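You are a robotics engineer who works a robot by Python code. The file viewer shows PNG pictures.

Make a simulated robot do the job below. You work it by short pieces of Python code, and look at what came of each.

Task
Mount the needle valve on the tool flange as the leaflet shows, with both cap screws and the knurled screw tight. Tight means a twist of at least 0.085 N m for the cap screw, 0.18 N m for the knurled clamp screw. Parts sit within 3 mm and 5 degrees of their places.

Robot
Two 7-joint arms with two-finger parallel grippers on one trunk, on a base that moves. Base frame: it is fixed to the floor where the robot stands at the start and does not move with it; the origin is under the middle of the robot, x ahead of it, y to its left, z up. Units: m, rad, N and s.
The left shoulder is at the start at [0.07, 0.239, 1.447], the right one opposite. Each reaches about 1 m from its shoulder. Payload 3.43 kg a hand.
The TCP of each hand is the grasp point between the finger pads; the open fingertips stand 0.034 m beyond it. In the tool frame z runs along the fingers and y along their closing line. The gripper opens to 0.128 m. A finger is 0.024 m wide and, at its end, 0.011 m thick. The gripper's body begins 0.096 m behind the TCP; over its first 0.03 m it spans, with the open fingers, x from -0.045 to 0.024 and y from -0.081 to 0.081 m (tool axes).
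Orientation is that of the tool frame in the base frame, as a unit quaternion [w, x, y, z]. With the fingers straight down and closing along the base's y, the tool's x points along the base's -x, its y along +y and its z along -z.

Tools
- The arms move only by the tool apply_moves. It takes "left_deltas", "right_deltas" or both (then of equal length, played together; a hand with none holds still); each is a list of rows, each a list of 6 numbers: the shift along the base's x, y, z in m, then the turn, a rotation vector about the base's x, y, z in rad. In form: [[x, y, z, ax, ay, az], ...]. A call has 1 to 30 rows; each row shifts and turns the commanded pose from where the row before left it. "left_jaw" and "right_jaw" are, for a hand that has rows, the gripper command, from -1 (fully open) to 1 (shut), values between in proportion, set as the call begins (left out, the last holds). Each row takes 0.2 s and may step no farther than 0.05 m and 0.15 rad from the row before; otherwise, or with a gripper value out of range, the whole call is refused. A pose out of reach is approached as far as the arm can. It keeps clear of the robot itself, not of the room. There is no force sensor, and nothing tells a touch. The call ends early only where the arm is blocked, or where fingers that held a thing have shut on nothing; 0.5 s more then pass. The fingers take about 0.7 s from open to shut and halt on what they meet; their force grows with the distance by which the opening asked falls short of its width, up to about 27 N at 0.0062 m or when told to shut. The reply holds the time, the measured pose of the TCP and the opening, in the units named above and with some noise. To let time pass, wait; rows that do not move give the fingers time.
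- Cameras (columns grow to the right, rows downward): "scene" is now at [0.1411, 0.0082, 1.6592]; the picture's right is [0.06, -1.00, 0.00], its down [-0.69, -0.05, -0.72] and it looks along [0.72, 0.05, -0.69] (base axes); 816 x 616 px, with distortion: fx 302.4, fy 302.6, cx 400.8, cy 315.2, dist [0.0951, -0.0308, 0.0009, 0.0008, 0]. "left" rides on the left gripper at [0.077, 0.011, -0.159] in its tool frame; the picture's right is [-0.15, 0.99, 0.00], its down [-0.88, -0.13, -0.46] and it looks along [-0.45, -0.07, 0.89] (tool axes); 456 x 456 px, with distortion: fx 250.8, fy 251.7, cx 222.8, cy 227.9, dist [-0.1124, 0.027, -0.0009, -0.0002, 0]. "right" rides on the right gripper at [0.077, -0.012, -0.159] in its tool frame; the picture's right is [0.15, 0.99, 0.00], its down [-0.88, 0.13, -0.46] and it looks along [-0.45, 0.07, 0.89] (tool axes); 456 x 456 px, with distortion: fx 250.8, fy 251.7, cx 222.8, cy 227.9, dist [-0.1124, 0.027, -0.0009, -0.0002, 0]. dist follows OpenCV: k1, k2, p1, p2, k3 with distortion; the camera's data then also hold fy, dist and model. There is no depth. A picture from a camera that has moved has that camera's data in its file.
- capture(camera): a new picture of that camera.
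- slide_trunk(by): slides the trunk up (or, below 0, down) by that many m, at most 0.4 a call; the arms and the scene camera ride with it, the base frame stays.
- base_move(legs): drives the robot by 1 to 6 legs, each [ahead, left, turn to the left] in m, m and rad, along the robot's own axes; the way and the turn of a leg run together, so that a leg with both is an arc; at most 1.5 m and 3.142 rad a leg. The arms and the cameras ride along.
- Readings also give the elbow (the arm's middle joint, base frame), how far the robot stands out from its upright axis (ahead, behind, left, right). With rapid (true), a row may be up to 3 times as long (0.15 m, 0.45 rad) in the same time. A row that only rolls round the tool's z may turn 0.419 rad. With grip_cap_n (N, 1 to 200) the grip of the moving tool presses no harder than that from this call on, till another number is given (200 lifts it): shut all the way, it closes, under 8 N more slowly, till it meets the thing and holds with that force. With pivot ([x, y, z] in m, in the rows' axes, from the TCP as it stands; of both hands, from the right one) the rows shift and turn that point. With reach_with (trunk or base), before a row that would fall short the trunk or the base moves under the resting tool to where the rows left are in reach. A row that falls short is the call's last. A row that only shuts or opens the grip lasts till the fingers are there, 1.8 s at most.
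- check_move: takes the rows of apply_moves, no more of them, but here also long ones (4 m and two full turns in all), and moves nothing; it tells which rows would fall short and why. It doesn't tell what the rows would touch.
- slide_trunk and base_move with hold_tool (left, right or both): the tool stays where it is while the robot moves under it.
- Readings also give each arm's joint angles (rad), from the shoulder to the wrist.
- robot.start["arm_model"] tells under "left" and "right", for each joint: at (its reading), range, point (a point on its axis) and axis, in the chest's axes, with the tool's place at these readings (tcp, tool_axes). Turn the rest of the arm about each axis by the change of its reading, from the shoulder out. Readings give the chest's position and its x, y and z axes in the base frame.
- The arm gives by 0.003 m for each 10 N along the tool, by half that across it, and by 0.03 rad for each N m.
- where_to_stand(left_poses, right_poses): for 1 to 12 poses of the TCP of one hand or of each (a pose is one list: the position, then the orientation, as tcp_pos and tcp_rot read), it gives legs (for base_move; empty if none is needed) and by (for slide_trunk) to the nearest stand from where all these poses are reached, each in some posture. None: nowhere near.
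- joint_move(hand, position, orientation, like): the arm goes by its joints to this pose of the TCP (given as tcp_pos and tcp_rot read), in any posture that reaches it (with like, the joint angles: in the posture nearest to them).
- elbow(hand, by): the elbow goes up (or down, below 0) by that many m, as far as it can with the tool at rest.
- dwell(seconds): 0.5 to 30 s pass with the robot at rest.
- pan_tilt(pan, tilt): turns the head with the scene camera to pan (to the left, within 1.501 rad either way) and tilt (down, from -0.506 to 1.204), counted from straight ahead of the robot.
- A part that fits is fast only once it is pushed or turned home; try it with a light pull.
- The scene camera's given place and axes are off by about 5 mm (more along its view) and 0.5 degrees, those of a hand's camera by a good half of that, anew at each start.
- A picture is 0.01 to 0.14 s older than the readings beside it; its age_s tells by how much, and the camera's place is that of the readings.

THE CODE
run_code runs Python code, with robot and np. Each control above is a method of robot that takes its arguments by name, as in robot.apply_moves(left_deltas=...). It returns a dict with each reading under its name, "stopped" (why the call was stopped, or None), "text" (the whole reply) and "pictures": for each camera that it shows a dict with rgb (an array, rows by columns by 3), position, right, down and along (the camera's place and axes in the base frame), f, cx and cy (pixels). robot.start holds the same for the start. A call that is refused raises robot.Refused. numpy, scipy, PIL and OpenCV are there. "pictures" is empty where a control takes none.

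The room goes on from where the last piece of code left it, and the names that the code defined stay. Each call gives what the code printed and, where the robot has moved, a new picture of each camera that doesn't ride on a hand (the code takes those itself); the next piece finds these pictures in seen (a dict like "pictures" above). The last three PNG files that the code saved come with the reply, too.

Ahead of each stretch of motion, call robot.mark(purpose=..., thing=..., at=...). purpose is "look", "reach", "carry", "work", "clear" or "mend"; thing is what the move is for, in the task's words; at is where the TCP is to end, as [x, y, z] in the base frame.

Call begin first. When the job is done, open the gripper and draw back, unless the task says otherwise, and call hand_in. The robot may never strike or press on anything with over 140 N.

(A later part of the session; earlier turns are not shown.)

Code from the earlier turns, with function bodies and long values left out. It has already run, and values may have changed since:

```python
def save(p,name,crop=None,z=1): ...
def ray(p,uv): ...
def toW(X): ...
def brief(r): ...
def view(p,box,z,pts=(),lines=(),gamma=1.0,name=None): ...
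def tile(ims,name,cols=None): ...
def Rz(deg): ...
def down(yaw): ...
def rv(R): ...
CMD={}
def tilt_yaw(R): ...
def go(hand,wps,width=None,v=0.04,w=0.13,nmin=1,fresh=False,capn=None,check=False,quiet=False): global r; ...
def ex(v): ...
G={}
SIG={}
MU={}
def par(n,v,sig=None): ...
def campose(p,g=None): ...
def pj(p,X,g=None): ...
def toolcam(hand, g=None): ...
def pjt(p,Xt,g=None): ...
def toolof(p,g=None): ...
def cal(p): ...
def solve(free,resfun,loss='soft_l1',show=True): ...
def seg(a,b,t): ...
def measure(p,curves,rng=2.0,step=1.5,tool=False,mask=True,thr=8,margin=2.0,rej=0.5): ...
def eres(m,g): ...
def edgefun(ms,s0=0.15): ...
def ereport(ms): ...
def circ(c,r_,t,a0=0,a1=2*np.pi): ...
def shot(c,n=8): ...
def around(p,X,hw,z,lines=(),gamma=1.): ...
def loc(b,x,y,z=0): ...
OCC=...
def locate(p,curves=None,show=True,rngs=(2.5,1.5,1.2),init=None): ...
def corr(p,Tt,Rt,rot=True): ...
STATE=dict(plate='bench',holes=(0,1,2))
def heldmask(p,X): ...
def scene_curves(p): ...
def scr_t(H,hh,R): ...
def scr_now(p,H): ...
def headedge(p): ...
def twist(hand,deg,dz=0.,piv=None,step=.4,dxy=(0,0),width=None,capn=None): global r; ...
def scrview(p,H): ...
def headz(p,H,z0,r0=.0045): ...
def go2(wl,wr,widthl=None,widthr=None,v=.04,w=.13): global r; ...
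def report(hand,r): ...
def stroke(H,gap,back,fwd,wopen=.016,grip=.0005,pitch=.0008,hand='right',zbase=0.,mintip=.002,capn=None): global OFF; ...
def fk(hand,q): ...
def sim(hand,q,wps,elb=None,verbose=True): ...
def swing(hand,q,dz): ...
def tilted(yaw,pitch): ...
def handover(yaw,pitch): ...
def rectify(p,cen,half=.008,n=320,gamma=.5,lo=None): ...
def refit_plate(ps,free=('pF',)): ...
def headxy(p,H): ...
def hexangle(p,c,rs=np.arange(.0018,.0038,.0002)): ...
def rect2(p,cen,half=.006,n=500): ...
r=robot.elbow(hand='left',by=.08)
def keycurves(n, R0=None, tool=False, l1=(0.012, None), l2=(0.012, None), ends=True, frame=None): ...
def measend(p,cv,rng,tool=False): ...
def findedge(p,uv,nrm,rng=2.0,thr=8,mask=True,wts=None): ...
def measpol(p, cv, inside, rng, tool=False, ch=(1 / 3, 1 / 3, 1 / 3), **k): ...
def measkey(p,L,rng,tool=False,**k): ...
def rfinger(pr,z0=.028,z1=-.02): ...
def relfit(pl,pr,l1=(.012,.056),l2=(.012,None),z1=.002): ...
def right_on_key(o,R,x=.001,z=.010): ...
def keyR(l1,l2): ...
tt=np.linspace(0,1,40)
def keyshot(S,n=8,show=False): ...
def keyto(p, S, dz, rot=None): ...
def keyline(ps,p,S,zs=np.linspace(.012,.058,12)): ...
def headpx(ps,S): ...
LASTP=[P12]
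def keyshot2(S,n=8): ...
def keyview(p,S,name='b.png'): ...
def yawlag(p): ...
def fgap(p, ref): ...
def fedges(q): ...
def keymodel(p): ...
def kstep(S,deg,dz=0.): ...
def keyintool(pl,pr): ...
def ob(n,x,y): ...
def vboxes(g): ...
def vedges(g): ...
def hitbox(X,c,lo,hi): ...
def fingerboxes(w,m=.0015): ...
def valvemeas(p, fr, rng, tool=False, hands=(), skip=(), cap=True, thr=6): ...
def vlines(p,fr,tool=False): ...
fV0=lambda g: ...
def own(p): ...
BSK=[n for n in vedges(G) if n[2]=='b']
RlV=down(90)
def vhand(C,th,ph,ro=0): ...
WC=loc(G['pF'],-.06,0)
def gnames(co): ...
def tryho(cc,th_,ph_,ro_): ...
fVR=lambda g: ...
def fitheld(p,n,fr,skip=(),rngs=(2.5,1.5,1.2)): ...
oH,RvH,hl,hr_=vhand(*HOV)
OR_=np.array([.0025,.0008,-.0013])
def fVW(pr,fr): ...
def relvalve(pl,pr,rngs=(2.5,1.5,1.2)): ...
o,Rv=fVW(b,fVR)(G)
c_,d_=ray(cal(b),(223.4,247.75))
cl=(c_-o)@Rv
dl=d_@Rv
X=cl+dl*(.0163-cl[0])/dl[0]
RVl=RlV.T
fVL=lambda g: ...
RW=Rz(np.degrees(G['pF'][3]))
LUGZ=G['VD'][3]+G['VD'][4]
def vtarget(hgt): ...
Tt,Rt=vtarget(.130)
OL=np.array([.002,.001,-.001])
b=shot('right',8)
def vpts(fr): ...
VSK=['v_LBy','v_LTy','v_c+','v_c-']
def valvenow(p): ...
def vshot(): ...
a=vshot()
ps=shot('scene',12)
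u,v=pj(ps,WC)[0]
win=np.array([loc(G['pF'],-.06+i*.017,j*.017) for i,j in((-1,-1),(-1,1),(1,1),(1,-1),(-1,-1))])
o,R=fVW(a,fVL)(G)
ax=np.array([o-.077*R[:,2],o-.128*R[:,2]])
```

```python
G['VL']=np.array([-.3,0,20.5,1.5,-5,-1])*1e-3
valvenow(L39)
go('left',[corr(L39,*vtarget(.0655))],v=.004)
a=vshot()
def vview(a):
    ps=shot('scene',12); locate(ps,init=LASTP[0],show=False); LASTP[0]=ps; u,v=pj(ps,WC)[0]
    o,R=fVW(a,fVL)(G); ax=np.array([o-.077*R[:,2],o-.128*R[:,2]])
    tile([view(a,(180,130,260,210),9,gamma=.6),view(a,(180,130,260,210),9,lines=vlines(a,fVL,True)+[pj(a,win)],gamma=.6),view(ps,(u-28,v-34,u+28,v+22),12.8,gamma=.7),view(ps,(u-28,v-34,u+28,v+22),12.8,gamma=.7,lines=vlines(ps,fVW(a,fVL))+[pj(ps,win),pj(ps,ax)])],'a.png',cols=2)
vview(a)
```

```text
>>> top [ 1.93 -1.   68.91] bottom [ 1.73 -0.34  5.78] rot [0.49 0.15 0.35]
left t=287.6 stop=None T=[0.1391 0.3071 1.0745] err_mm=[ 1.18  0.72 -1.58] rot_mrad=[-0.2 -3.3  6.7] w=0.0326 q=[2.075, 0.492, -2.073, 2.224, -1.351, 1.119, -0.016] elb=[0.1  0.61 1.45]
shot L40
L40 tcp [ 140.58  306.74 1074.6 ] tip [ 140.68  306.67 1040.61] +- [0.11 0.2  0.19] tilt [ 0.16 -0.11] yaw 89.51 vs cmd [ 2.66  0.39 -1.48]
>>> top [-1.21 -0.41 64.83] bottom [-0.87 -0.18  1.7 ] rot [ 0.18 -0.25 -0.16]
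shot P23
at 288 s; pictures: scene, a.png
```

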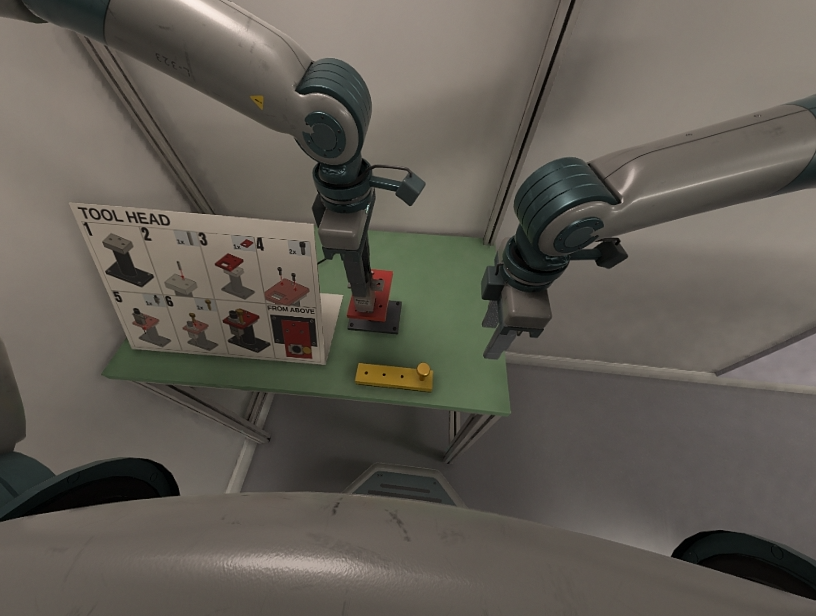

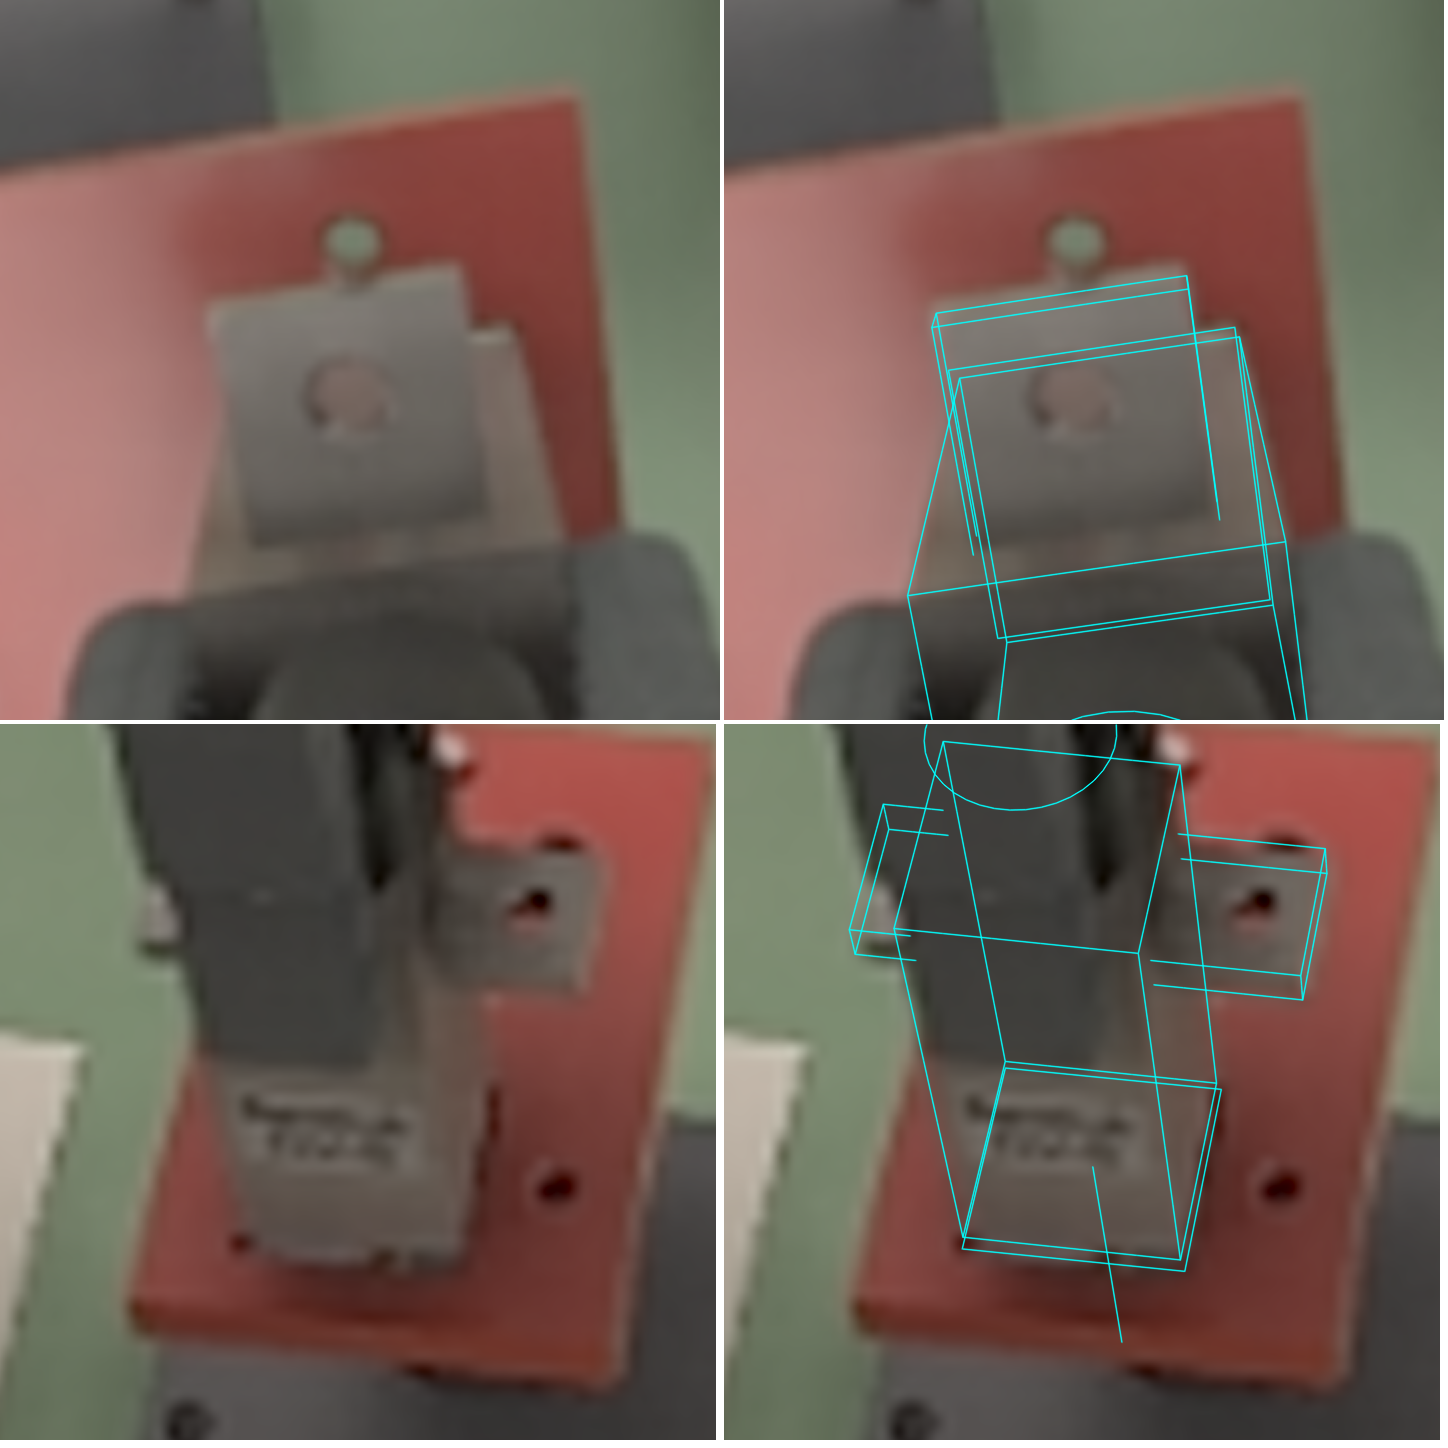

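```python
c=CMD['left'][0]
go('left',[(c+[.0007,.0001,-.001],None),(c+[.0007,.0001,-.008],None)],v=.003)
a=vshot(); o,R=valvenow(a); lagz=(toolof(a)[0]-a['cmd'][0])[2]
if lagz<.0005:
    tg=corr(a,*vtarget(.003),rot=False); c=CMD['left'][0]; tg=(np.r_[c[:2]+.7*(tg[0][:2]-c[:2]),tg[0][2]],None)
    go('left',[tg],v=.008)
    a=vshot()
vview(a)
```

```text
left t=289.2 stop=None T=[0.1416 0.3075 1.0678] err_mm=[ 2.95  1.04 -0.27] rot_mrad=[6.  0.2 7.3] w=0.0326 q=[2.061, 0.489, -2.08, 2.22, -1.367, 1.115, -0.012] elb=[0.1  0.61 1.45]
shot L41
L41 tcp [ 141.97  307.11 1067.66] tip [ 141.94  307.09 1033.66] +- [0.1  0.19 0.18] tilt [-0.04 -0.04] yaw 89.54 vs cmd [ 3.34  0.67 -0.43]
>>> top [ 0.1  -0.01 57.88] bottom [ 0.16  0.31 -5.25] rot [ 0.24 -0.04 -0.13]
>>> top [ 0.1  -0.01 57.88] bottom [ 0.16  0.31 -5.25] rot [ 0.24 -0.04 -0.13]
left t=291.6 stop=None T=[0.1405 0.3081 1.0114] err_mm=[ 1.93  1.54 -1.81] rot_mrad=[3.5 1.5 6.5] w=0.0326 q=[1.967, 0.464, -2.143, 2.22, -1.506, 1.058, 0.052] elb=[0.12 0.61 1.41]
shot L42
L42 tcp [ 141.63  307.65 1012.28] tip [141.59 307.62 978.28] +- [0.06 0.13 0.12] tilt [-0.07 -0.05] yaw 89.5 vs cmd [ 3.06  1.13 -0.92]
>>> top [-0.25  0.52  2.51] bottom [ -0.22   0.84 -60.63] rot [ 0.24 -0.02 -0.17]
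shot P24
at 292 s; pictures: scene, a.png
```

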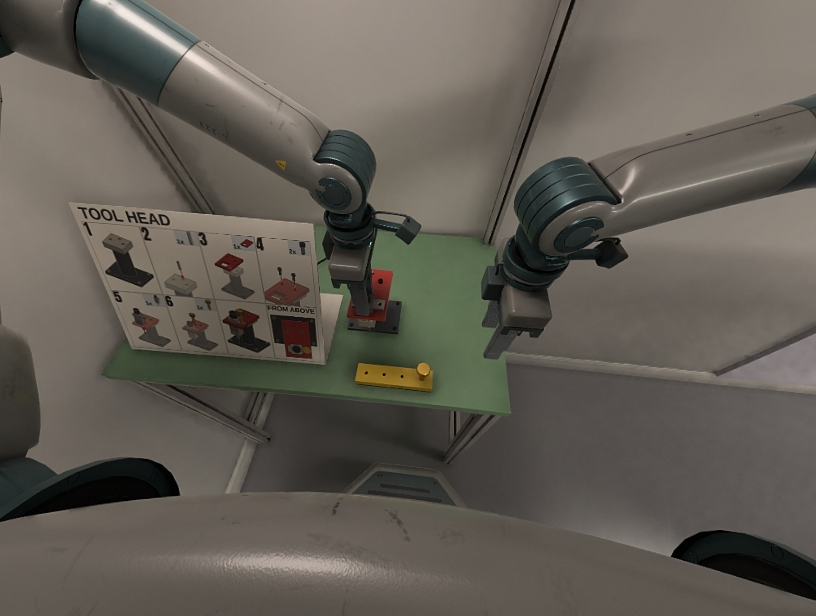

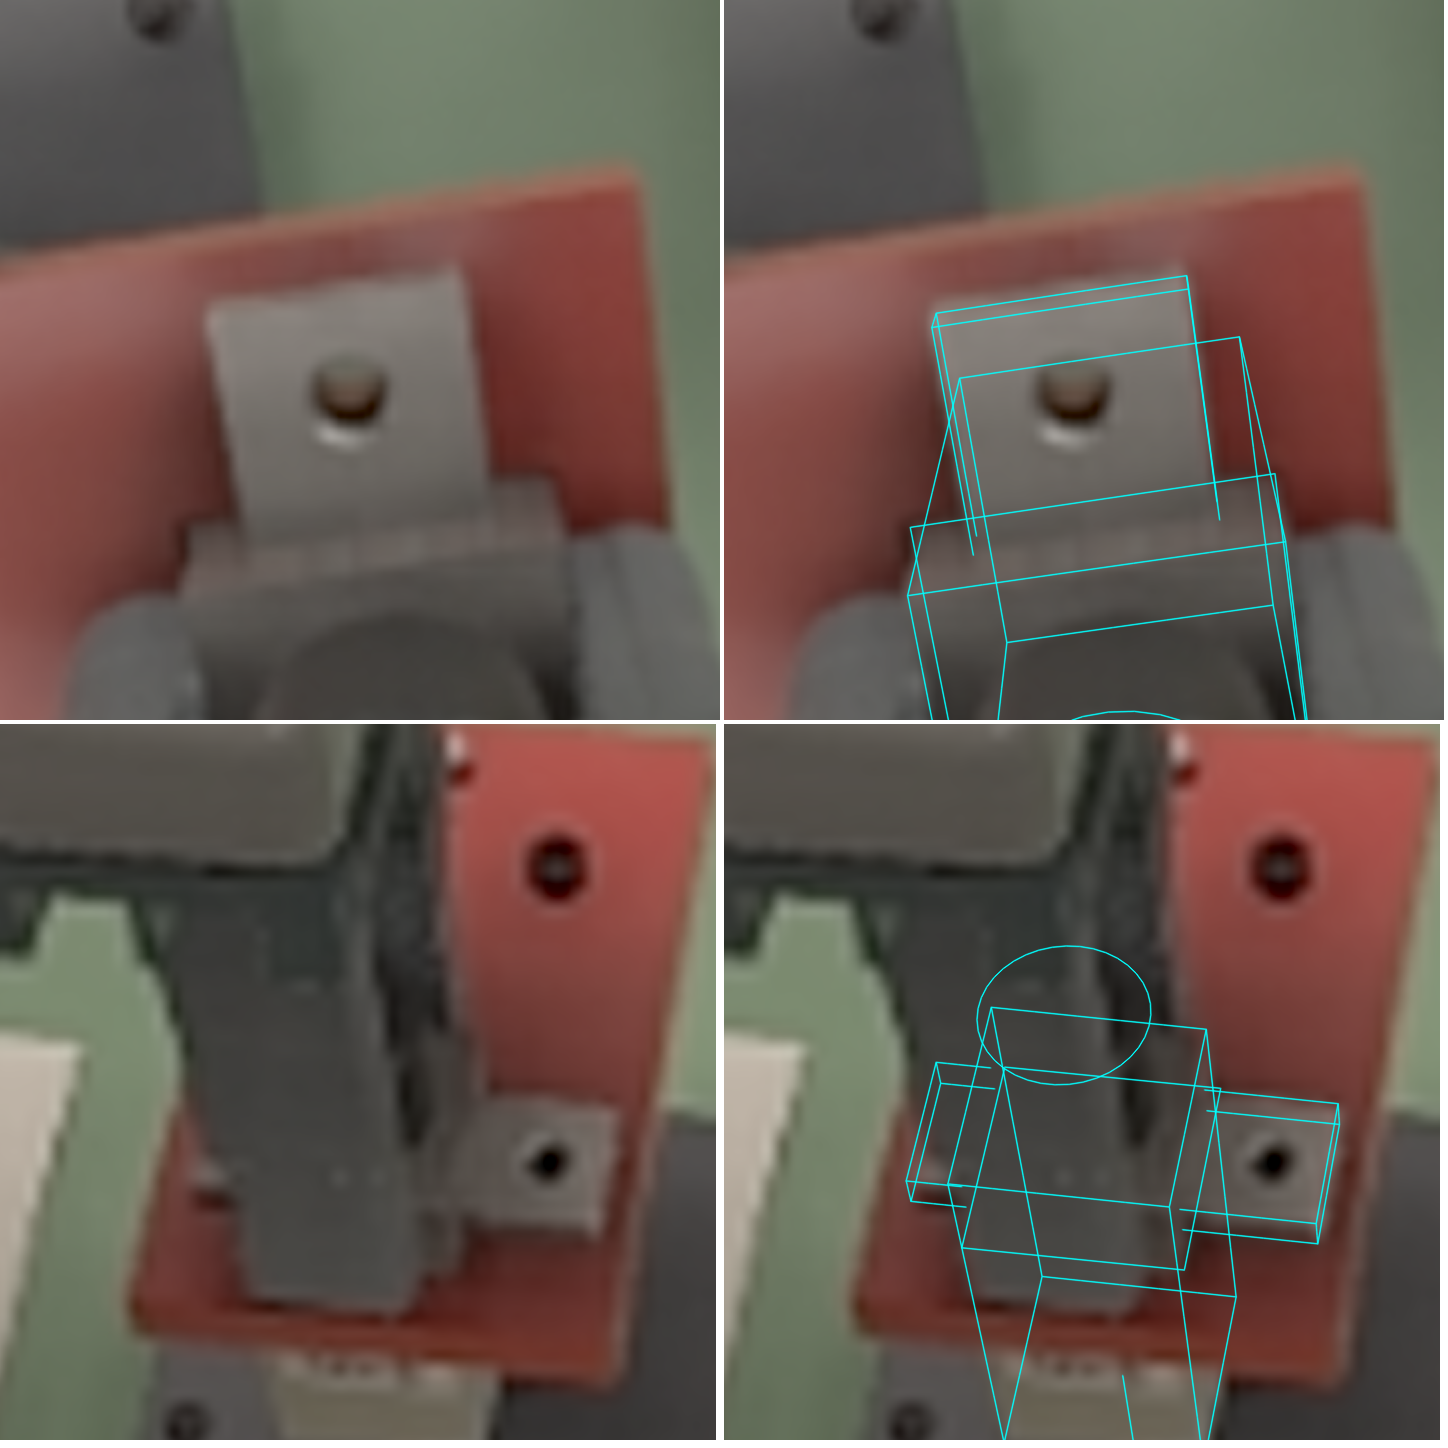

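```python
c=CMD['left'][0]
go('left',[(c+[.0002,-.0004,-.0015],None),(c+[.0002,-.0004,-.0038],None)],v=.002)
a=vshot(); vview(a)
```

```text
left t=292.4 stop=None T=[0.1425 0.308  1.0106] err_mm=[3.78 1.85 1.23] rot_mrad=[5.5 0.6 7. ] w=0.0326 q=[1.963, 0.463, -2.145, 2.218, -1.51, 1.058, 0.052] elb=[0.12 0.6  1.41]
shot L43
L43 tcp [ 142.11  307.42 1010.38] tip [142.05 307.41 976.38] +- [0.06 0.13 0.12] tilt [-0.1 -0. ] yaw 89.54 vs cmd [3.35 1.3  0.98]
>>> top [0.23 0.3  0.61] bottom [  0.21   0.68 -62.52] rot [ 0.28  0.02 -0.13]
shot P25
at 292 s; pictures: scene, a.png
```

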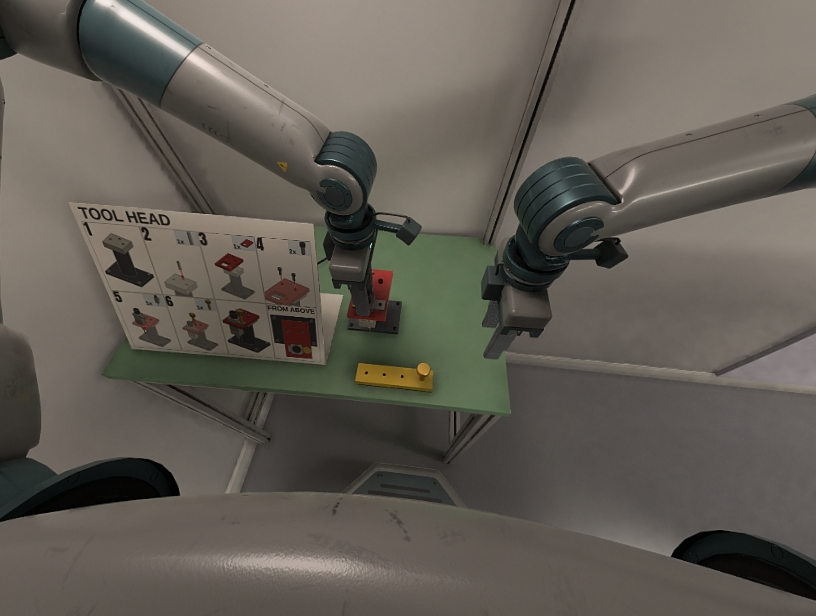

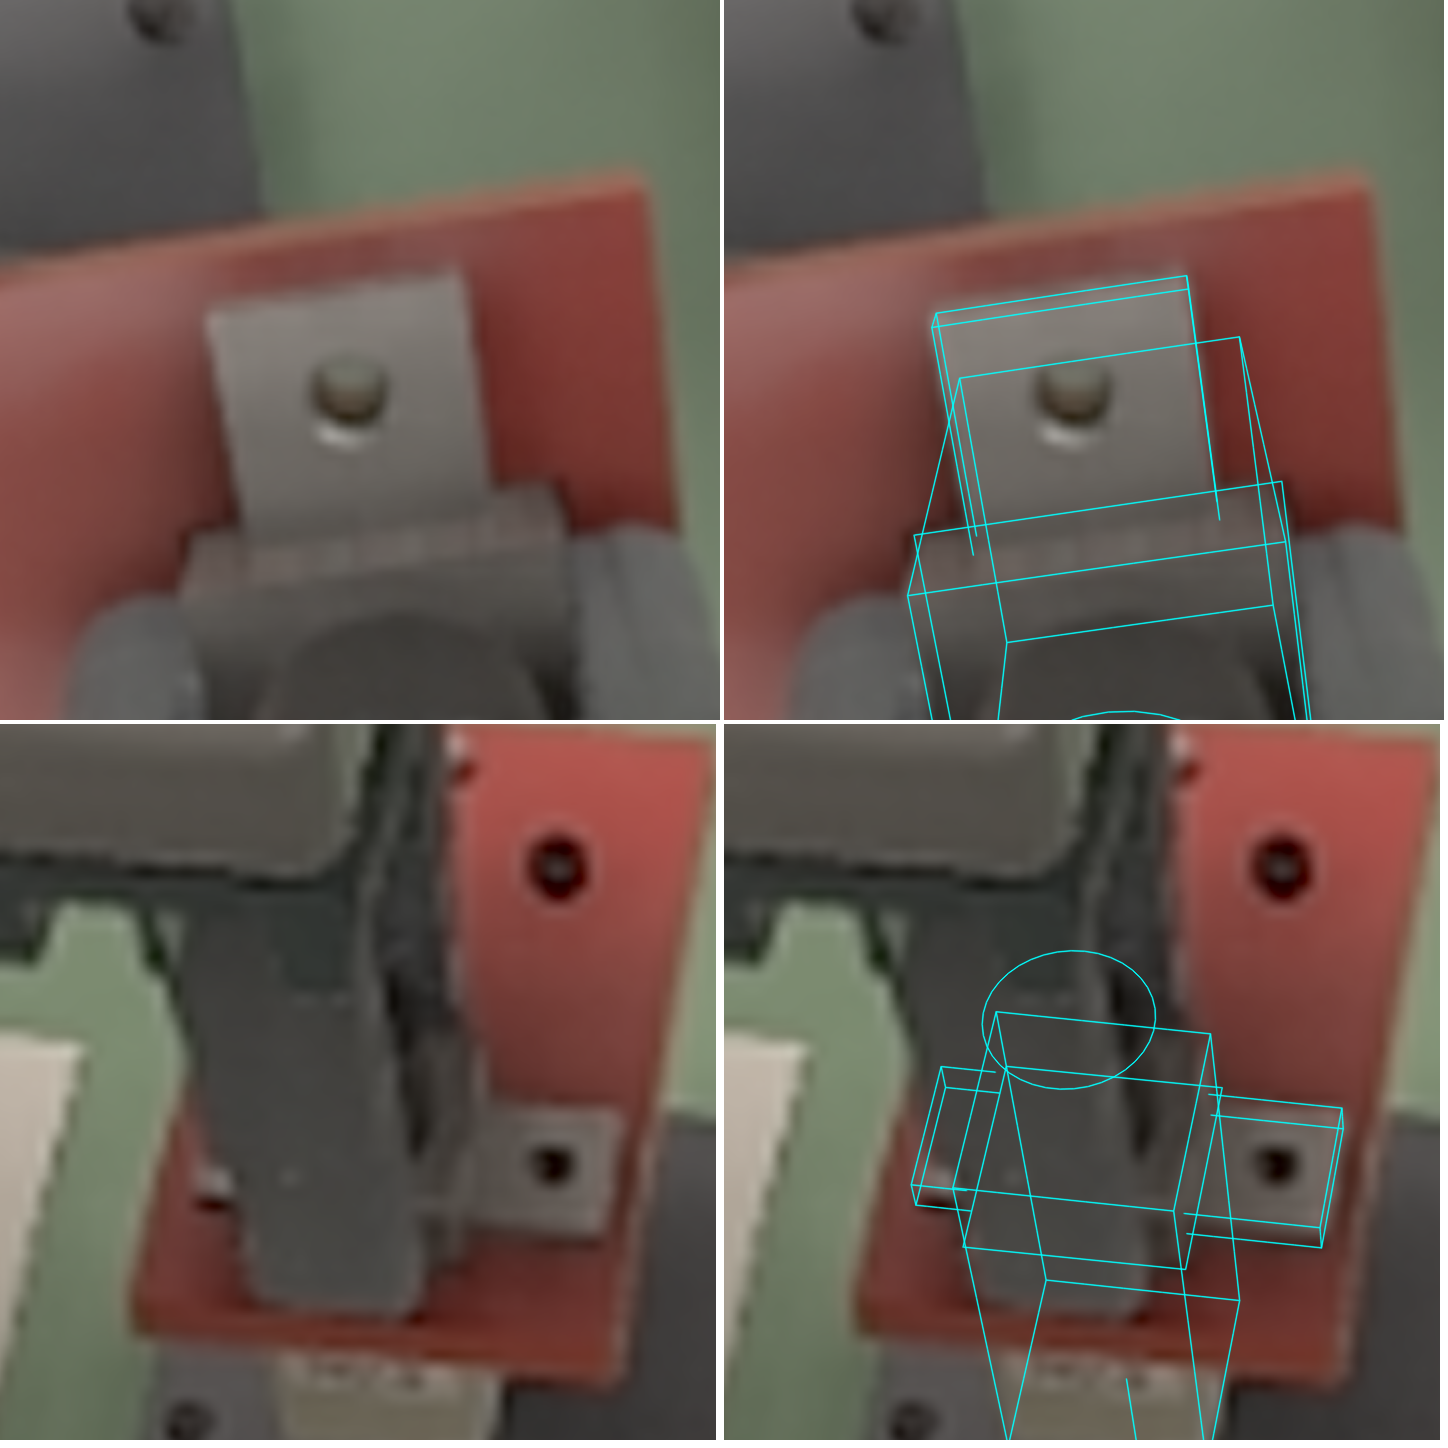

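```python
PARKL=np.array([.30,.50,1.18])
robot.mark(purpose='clear',thing='needle valve',at=list(toW(PARKL)))
go('left',[(CMD['left'][0]+[0,0,.0018],None)],width=.048)
a=shot('left',8); heldmask(a,vpts(fVL)); locate(a,show=False)
par('VF',list(WC+[0,0,LUGZ])+[0,0,0],[.001,.001,.001,.005,.005,.01]); fVF=lambda g:(g['VF'][:3],ex(g['VF'][3:])@RW)
def fitVF(ps_):
    for rng in(1.5,1.2):
        ms=sum([valvemeas(q,fVF,rng,hands=[own(q)],skip=BSK+VSK+[n for n in vedges(G) if n[2] in 'lS'],thr=4) for q in ps_],[])
        for k in range(2):
            solve(['VF'],edgefun(ms),show=False)
            for m in ms: m['w']=1/np.sqrt(1+np.mean(eres(m,G)**2)/.3**2)
    ereport(ms); print('valve off',np.round((G['VF']-MU['VF'])*1e3,2))
fitVF([L43]); fitVF([a])
print(G['kn'],G['tray'],G['th'])
KN0=np.array([.047,.187,.89])
tile([view(L43,(170,130,280,240),5,gamma=.6),view(a,(170,130,280,240),5,gamma=.6),around(R128,KN0,34,8),around(R124,KN0,34,8),around(L28,KN0,34,8),around(P25,KN0,23,12)],'a.png',cols=3)
```

```text
left t=293.8 stop=None T=[0.1405 0.3097 1.0105] err_mm=[ 1.75  3.62 -0.67] rot_mrad=[5.4 0.1 8.9] w=0.0476 q=[1.963, 0.464, -2.145, 2.22, -1.511, 1.058, 0.054] elb=[0.12 0.61 1.41]
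shot L44
L44 tcp [ 141.81  307.56 1010.27] tip [141.75 307.51 976.27] +- [0.06 0.12 0.12] tilt [-0.09 -0.09] yaw 89.49 vs cmd [ 3.04  1.44 -0.94]

L43: v_LTx+(18) -0.03/0.08  v_ty-(26) -0.00/0.17  v_ct(29) -0.03/0.15  
valve off [ 0.22  0.44  0.44 -0.17  2.48 -1.78]

L44: v_tx+(18) -0.24/0.10  v_LTx+(18) -0.04/0.10  v_tx-(30) +0.18/0.11  v_ty-(22) +0.11/0.19  v_ct(27) +0.10/0.11  
valve off [ 0.14  0.12  1.21  3.09  2.01 -2.28]
[0.047  0.185  0.908  0.0125] [0.0474 0.2409 0.8608 0.0055 0.0201 0.0799] [0.008 0.016]
R128 origin 201 217; R124 origin 359 76; L28 origin 377 198; P25 origin 397 350;
at 294 s; pictures: scene, a.png
```

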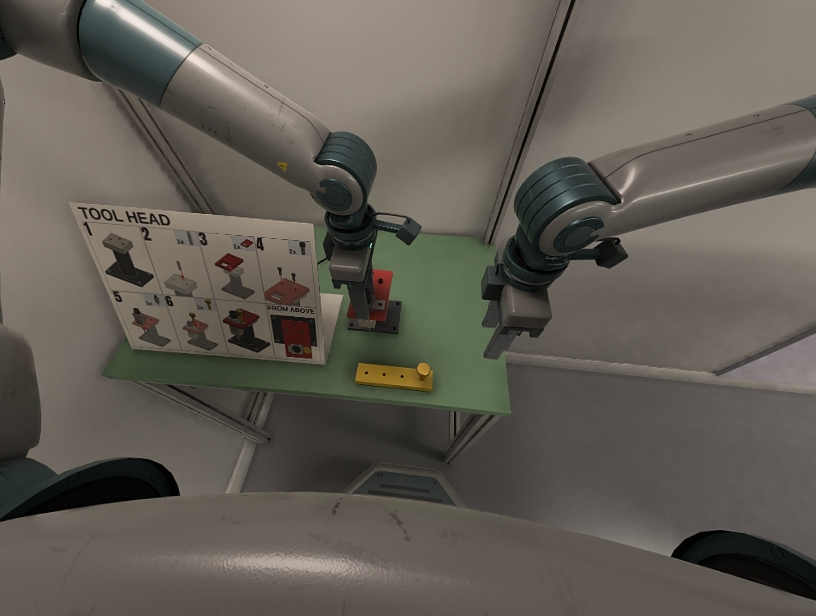

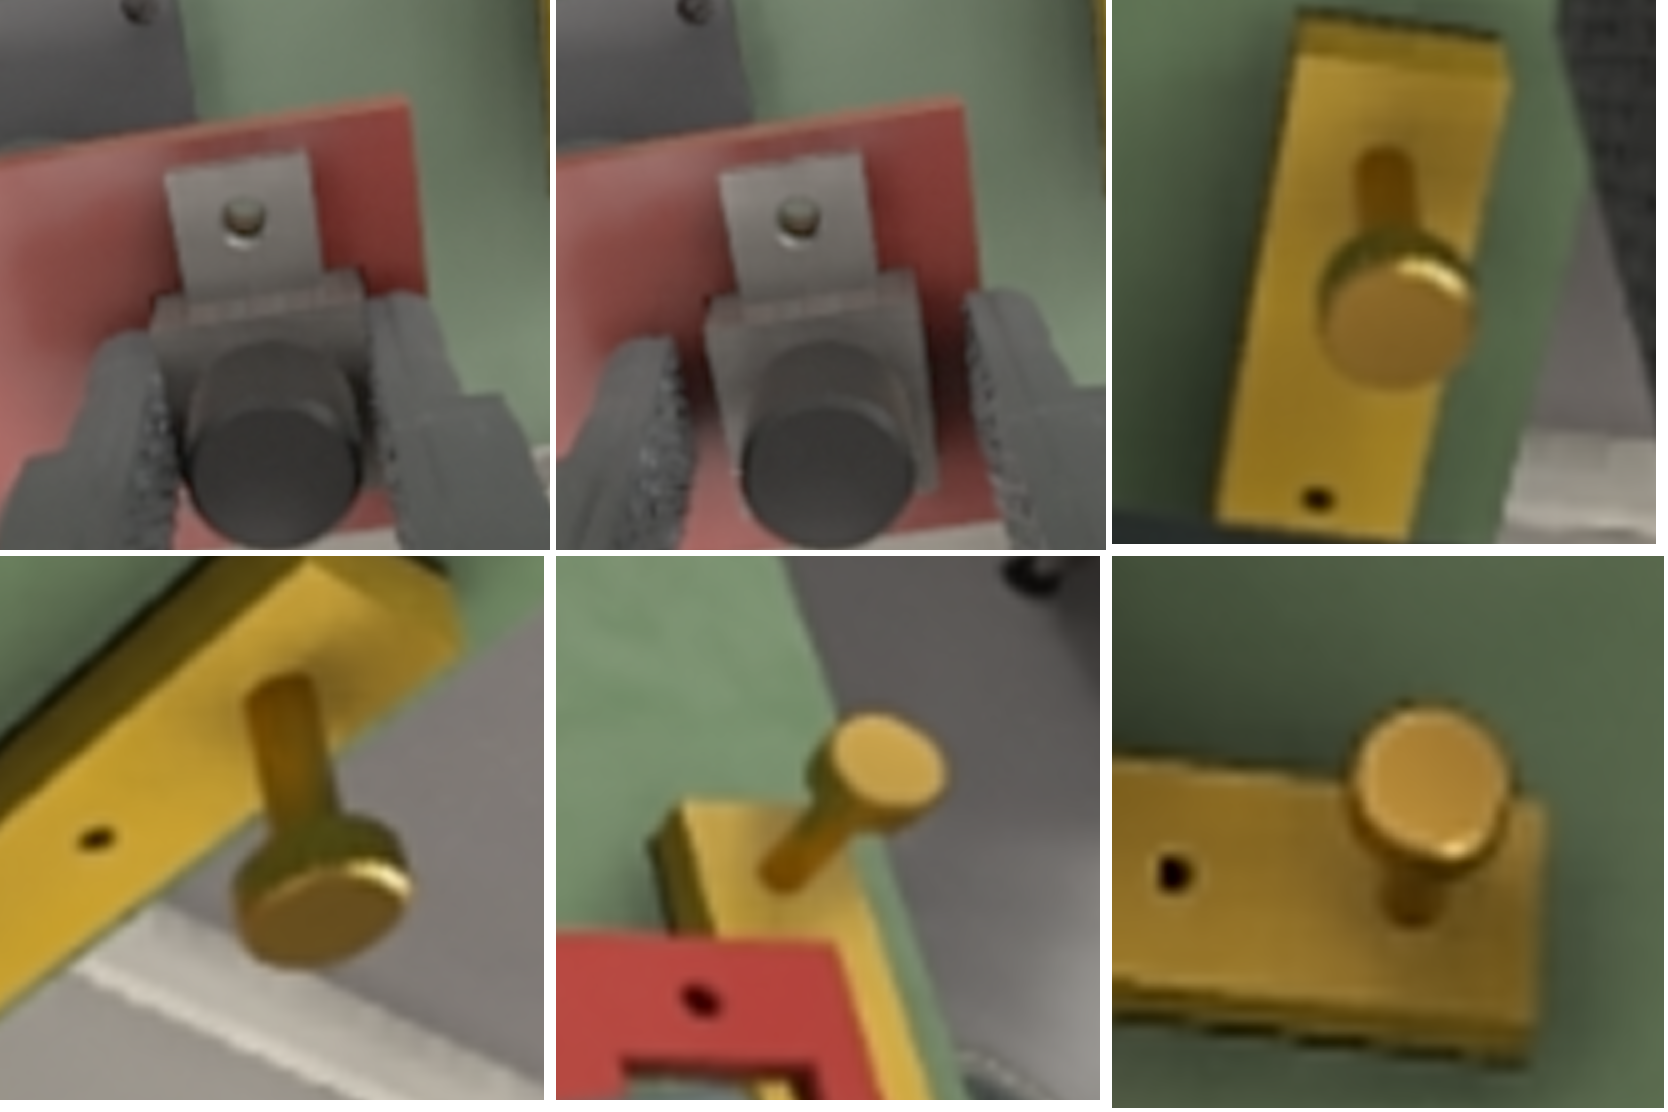

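```python
par('ND',[.014,.011,.0015,.0055,.053,.0025,.014],[.002,.003,.0005,.001,.004,.001,.004])
def kcurves(fr,tool=False):
    cam=lambda g,p:(toolcam(p['cam'],g)[0] if tool else campose(p,g)[0])
    def head(g,t,p):
        o,R=fr(g); c=(cam(g,p)-o)@R; Rh,Hh,cf=g['ND'][:3]; pr=np.array([[Rh-cf,0],[Rh,-cf],[Rh,-Hh]]); a0=p.setdefault('a0'+str(tool),np.arctan2(c[1],c[0])); a=a0+2*np.pi*t
        rc=c[0]*np.cos(a)+c[1]*np.sin(a); k=np.argmax((pr[None,:,0]-rc[:,None])/(c[2]-pr[None,:,1]),1)
        return o+np.stack([pr[k,0]*np.cos(a),pr[k,0]*np.sin(a),pr[k,1]],-1)@R.T
    cu=[('n_near',lambda g,t,p:head(g,-.23+.46*t,p)),('n_far1',lambda g,t,p:head(g,.26+.24*t,p)),('n_far2',lambda g,t,p:head(g,.5+.24*t,p))]
    for nm,dim in(('h',lambda N:(N[0],-N[2],-N[1])),('s',lambda N:(N[3],-N[1],-N[4])),('t',lambda N:(N[5],-N[4],-N[4]-N[6]))):
        for sg in(1,-1):
            def fn(g,t,p,sg=sg,dim=dim):
                o,R=fr(g); c=(cam(g,p)-o)@R; r_,z0,z1=dim(g['ND']); a=np.arctan2(c[1],c[0])+sg*np.arccos(min(r_/np.hypot(c[0],c[1]),1)); e=r_*np.array([np.cos(a),np.sin(a),0]); return o+seg(e+[0,0,z0],e+[0,0,z1],t)@R.T
            cu.append((f'n_{nm}'+'+-'[sg<0],fn))
        if nm!='h':
            def fn(g,t,p,dim=dim):
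                o,R=fr(g); c=(cam(g,p)-o)@R; r_,z0,z1=dim(g['ND']); a=np.arctan2(c[1],c[0]); return o+circ([0,0,z1],r_,t,a-1.2,a+1.2)@R.T
            cu.append((f'n_{nm}e',fn))
    return cu
def kvis(p,fr,tool=False,hands=(),skip=(),boxes=()):
    o,R=fr(G); cw=toolcam(p['cam'],G)[0] if tool else campose(p,G)[0]; c=(cw-o)@R; N=G['ND']; out=[]
    for name,fn in kcurves(fr,tool):
        if name.startswith(tuple(skip)): continue
        ts=np.linspace(0,1,50); Xw=fn(G,ts,p); X=(Xw-o)@R; h_=np.zeros(len(X),bool)
        if name[2] in 'st':
            S=X[:,None]+np.linspace(.001,.12,120)[None,:,None]*((c-X)/np.linalg.norm(c-X,axis=1)[:,None])[:,None]; rr_=np.hypot(S[...,0],S[...,1])
            h_|=((rr_<N[0]+.0007)&(S[...,2]<0)&(S[...,2]>-N[1])).any(1)
            if name[2]=='t': h_|=((rr_<N[3]+.0003)&(S[...,2]<0)&(S[...,2]>-N[4])).any(1)
        for T,Rm,w in hands:
            for lo,hi in fingerboxes(w,.001): h_|=hitbox((Xw-T)@Rm,(cw-T)@Rm,lo,hi)
        for a,b in np.flatnonzero(np.diff(np.r_[0,~h_,0])).reshape(-1,2):
            if b-a>=4: out.append((name,lambda g,t,p,fn=fn,a=ts[a],b=ts[b-1]:fn(g,a+t*(b-a),p)))
    return out
def kmeas(p,fr,rng,tool=False,hands=(),skip=(),thr=5): return measure(p,kvis(p,fr,tool,hands,skip),rng=rng,tool=tool,mask=False,margin=.6,step=1.1,thr=thr,rej=.6)
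def klines(p,fr,tool=False,hands=(),skip=()): return [(pjt if tool else pj)(p,fn(G,np.linspace(0,1,25),p)) for n,fn in kvis(p,fr,tool,hands,skip)]
par('N0',[.047,.187,.914,0,0],[.002,.002,.003,.01,.01]); fN0=lambda g:(g['N0'][:3],ex(np.r_[g['N0'][3:],0]))
heldmask(R124,vpts(fVR))
for q in(R128,R124,L28): locate(q,show=False)
NS=[R128,R124,R96,R102,L39,L28]
for rng in(2.5,1.5,1.2):
    ms=sum([kmeas(q,fN0,rng,skip=['n_t']) for q in NS],[]); ms2=sum([q['ms'] for q in NS],[])
    for k in range(2):
        solve(['N0','ND']+['v_'+q['name'] for q in NS],edgefun(ms+ms2),show=(rng==1.2 and k==1))
        for m in ms: m['w']=1/np.sqrt(1+np.mean(eres(m,G)**2)/.3**2)
ereport(ms); ims=[]
for q in NS:
    u,v=pj(q,KN0+[0,0,.008])[0]; ims.append(view(q,(u-26,v-26,u+26,v+26),10,lines=klines(q,fN0,skip=['n_t'])))
tile(ims,'a.png',cols=3)
```

```text
R128 tcp [  77.95   75.31 1030.01] tip [ 77.76  75.46 996.01] +- [0.32 0.41 0.64] tilt [-0.32  0.26] yaw 89.94 vs cmd [2.95 0.31 0.01]
R124 tcp [ 284.67  162.05 1117.54] tip [ 279.58  185.66 1093.61] +- [0.28 0.29 0.19] tilt [-8.58 39.78] yaw 102.12 vs cmd [ 3.44  0.42 -0.73]
L28 tcp [ 362.74  355.97 1161.57] tip [ 367.83  326.93 1144.63] +- [0.51 0.38 0.62] tilt [  8.58 -48.94] yaw 100.94 vs cmd [ 2.52  0.54 -0.93]
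N0 [ 47.5  182.92 913.99   0.26   2.61] +- [0.1  0.06 0.46 1.83 2.42]
ND [13.15 11.65  1.64  5.79 52.77  2.5  14.  ] +- [0.04 0.49 0.46 0.05 0.49 1.   4.  ]
v_R128 [ 0.55 -0.06  0.61 -1.07 -2.   -0.91] +- [0.53 0.6  0.6  1.65 1.42 0.83]
v_R124 [-1.22 -1.33  0.14 -1.46  1.81  0.46] +- [0.45 0.32 0.28 0.84 0.84 0.78]
v_R96 [-1.04 -0.28 -0.5  -0.41  2.34  0.5 ] +- [0.23 0.28 0.25 0.85 0.72 0.53]
v_R102 [-0.95 -0.26  0.5   1.37  0.98  0.09] +- [0.2  0.27 0.23 0.84 0.64 0.53]
v_L39 [-2.63  0.04  0.38 -1.35  0.91 -2.62] +- [0.25 0.36 0.23 1.11 0.76 0.52]
v_L28 [-1.13  0.29  1.27  0.3  -2.14  0.41] +- [0.67 0.42 0.6  0.79 1.06 0.86]

R128: n_near(17) +0.02/0.22  n_far1(11) -0.11/0.07  n_far2(10) +0.04/0.17  n_h+(3) +0.13/0.10  n_h-(3) +0.50/0.25  n_s+(5) -0.16/0.06  n_s-(5) -0.01/0.08  n_se(6) +0.01/0.06  
R124: n_near(17) -0.02/0.17  n_far1(9) +0.03/0.26  n_far2(10) +0.10/0.20  n_h+(3) -0.13/0.14  n_h-(3) +0.13/0.43  n_s+(13) -0.17/0.09  n_s-(13) -0.05/0.10  n_se(7) +0.09/0.07  
R96: n_near(21) +0.04/0.16  n_far1(13) +0.03/0.13  n_far2(13) +0.04/0.28  n_h+(3) +0.17/0.04  n_h-(3) -0.34/0.15  n_s+(3) +0.10/0.04  n_s-(3) -0.06/0.02  n_se(8) -0.08/0.04  
R102: n_near(26) +0.13/0.14  n_far1(15) +0.14/0.16  n_far2(14) +0.03/0.18  n_h+(3) +0.15/0.03  n_h-(3) -0.23/0.02  n_se(9) -0.08/0.06  
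L39: n_near(25) -0.02/0.17  n_far1(16) -0.23/0.17  n_far2(15) -0.03/0.17  n_se(7) -0.22/0.07  
L28: n_near(12) -0.01/0.16  n_far1(7) -0.00/0.22  n_far2(8) +0.12/0.30  n_s+(8) -0.06/0.06  n_s-(7) +0.11/0.07  n_se(5) +0.09/0.08
at 294 s; pictures: a.png
```

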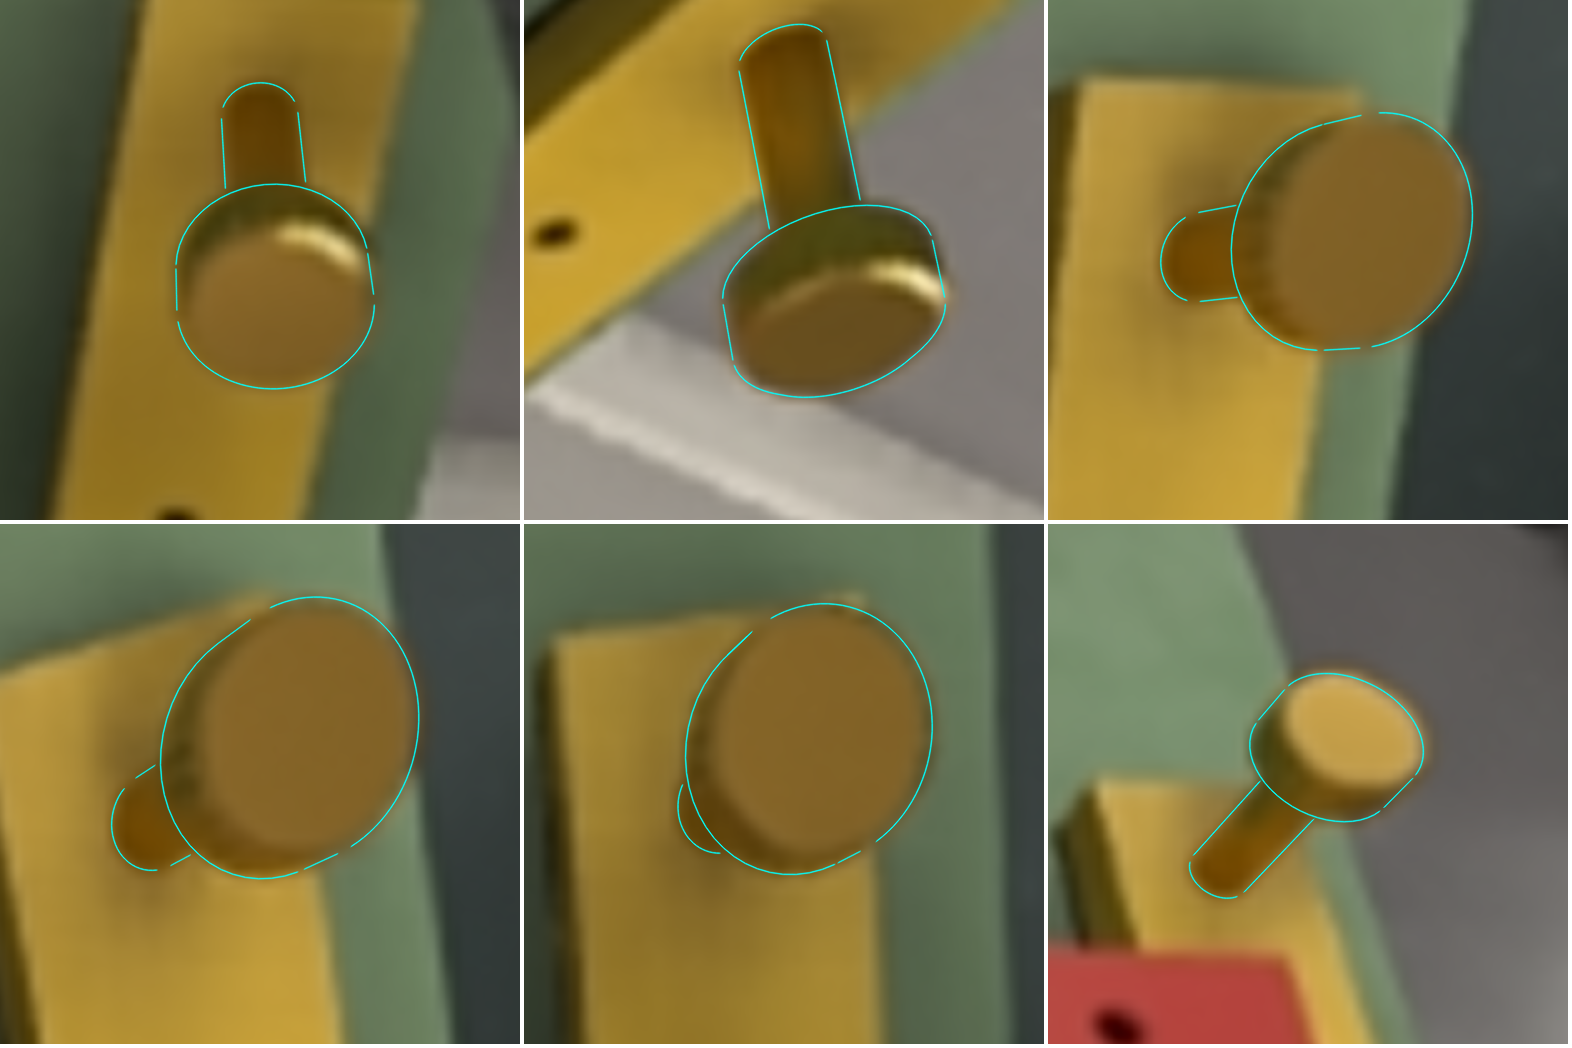

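```python
c=CMD['left'][0]
wl=[(c+[0,0,.06],None),([.18,.325,1.165],None),(PARKL,None)]; NT=G['N0'][:3]+[0,0,.02]; Rn=down(165)
wr=[(NT+[0,0,.06]-OR_,down(150)),(NT+[0,0,.028]-OR_,Rn)]
sim('left',r['left_joint angles'],wl); sim('right',r['right_joint angles'],wr+[(NT,Rn)])
go('left',wl[:1],v=.025)
robot.mark(purpose='reach',thing='knurled clamp screw',at=list(toW(NT)))
go2(wl[1:],wr,v=.035,w=.125); brief(r)
OCC['valveF']=(lambda:vpts(fVF).tolist()+(G['VF'][:3]+circ([0,0,.023],.013,tt)).tolist(),('pF','bp','tray','lf','bf','br','fl'))
print({k:v[1] for k,v in OCC.items()})
OCC['valveF']=(lambda:np.r_[vpts(fVF),G['VF'][:3]+circ([0,0,.023],.013,tt)],('bp','tray','lf','bf','br','fl'))
OCC['valveT']=(lambda:np.r_[[x for x in vpts(fVF) if x[2]>.97],G['VF'][:3]+circ([0,0,.023],.013,tt)],('pF',))
b=shot('right',8); locate(b)
def withkn(b,fr,skip=['n_t']):
    for rng in(2,1.2):
        ms=kmeas(b,fr,rng,hands=[own(b)],skip=skip); solve(['v_'+b['name']],edgefun(ms+b['ms']),show=False)
    ereport(ms); T,Rm=toolof(b); print('head in tool',np.round((fr(G)[0]-T)@Rm*1e3,2),'tcp',np.round(T*1e3,2),np.round(tilt_yaw(Rm)[0],2))
withkn(b,fN0)
view(b,(0,0,456,456),2,lines=klines(b,fN0,skip=['n_t']),name='a.png')
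```

```text
[ 2.06  0.49 -2.08  2.21 -1.36  1.12 -0.02] elbow [0.1  0.61 1.45] wrist [0.14 0.31 1.31] ymax 0.61 margin 0.29 leaf 0.114 err 0.0
[ 2.18  0.55 -2.    2.05 -1.15  1.28 -0.26] elbow [0.07 0.63 1.48] wrist [0.18 0.32 1.4 ] ymax 0.63 margin 0.3 leaf 0.134 err 0.0
[ 2.13  0.77 -2.06  1.65 -1.19  1.46 -0.82] elbow [0.04 0.71 1.44] wrist [0.3  0.5  1.42] ymax 0.71 margin 0.47 leaf 0.165 err 0.0
[ 1.68  0.25 -1.84  2.32  1.49 -1.33 -0.54] elbow [ 0.17 -0.12  1.32] wrist [0.04 0.18 1.23] ymax -0.12 margin 0.09 leaf 0.254 err 0.0
[ 1.64  0.24 -1.9   2.31  1.41 -1.3  -0.79] elbow [ 0.18 -0.11  1.29] wrist [0.04 0.18 1.2 ] ymax -0.11 margin 0.19 leaf 0.246 err 0.0
[ 1.59  0.23 -1.94  2.28  1.34 -1.29 -0.8 ] elbow [ 0.18 -0.11  1.27] wrist [0.05 0.18 1.17] ymax -0.11 margin 0.21 leaf 0.237 err 0.0
left t=295.2 stop=None T=[0.14   0.3088 1.068 ] err_mm=[ 1.23  2.66 -3.25] rot_mrad=[3.6 4.2 7.1] w=0.0478 q=[2.066, 0.49, -2.082, 2.218, -1.358, 1.115, -0.017] elb=[0.1  0.61 1.45]
left t=298.8 stop=None T=[0.3026 0.5006 1.1794] err_mm=[ 2.63  0.57 -0.65] rot_mrad=[3.7 2.  7.2] w=0.0478 q=[2.133, 0.766, -2.053, 1.658, -1.185, 1.471, -0.808] elb=[0.03 0.71 1.44]
right t=298.8 stop=None T=[0.048  0.1818 0.9636] err_mm=[ 2.95 -0.3   0.26] rot_mrad=[-3.9  4.4 -1.4] w=0.0496 q=[1.639, 0.243, -1.892, 2.314, 1.412, -1.304, -0.792] elb=[ 0.18 -0.12  1.3 ]
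t 298.8 stopped None out [0.689, 0.299, 0.603, 0.393] base [-0.3202  0.1952] 0.0002 chest z 1.2776
  left [0.3042 0.501  1.178 ] w 0.0478 q [2.133, 0.766, -2.053, 1.658, -1.185, 1.471, -0.808] elbow [0.0329 0.7145 1.4384]
  right [0.0474 0.1818 0.9616] w 0.0496 q [1.639, 0.243, -1.892, 2.314, 1.412, -1.304, -0.792] elbow [ 0.1762 -0.1154  1.2975]
{'flange': ('bp', 'bf', 'br', 'tray', 'pl0', 'lf'), 'pillar': ('bp', 'bf', 'br', 'tray', 'lf'), 'leaf': ('bp', 'fl', 'tray', 'pF'), 'kn': ('tray', 'bf', 's1', 's2'), 'valve': ('br',), 'plate': ('bp', 'lf', 'tray', 'bf', 'br', 's1', 's2'), 'valveF': ('pF', 'bp', 'tray', 'lf', 'bf', 'br', 'fl')}
shot R129

R129: tray_f(34) -0.02/0.14  tray_l(20) -0.03/0.07  tray_r(21) -0.08/0.10  bp_rs(50) -0.09/0.09  bf(82) -0.07/0.16  br(66) -0.10/0.14  lf_r(9) -0.09/0.17  pF_of(48) +0.05/0.14  pF_or(116) +0.05/0.12  pF_ors(84) -0.01/0.21  
v [-0.98 -1.22 -0.38 -3.45  2.27  0.02]
R129 tcp [ 48.83 182.46 963.49] tip [ 48.55 182.25 929.5 ] +- [0.07 0.07 0.09] tilt [-0.47 -0.35] yaw 164.94 vs cmd [3.83 0.34 0.2 ]

R129: n_near(32) +0.14/0.27  n_far1(18) +0.13/0.30  n_far2(14) +0.46/0.36  n_h+(3) +0.13/0.03  n_h-(3) -0.03/0.16  n_se(10) +0.00/0.07  
head in tool [-1.07 -0.61 49.7 ] tcp [ 48.78 182.33 963.69] [-0.46 -0.32]
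at 299 s; pictures: scene, a.png
```

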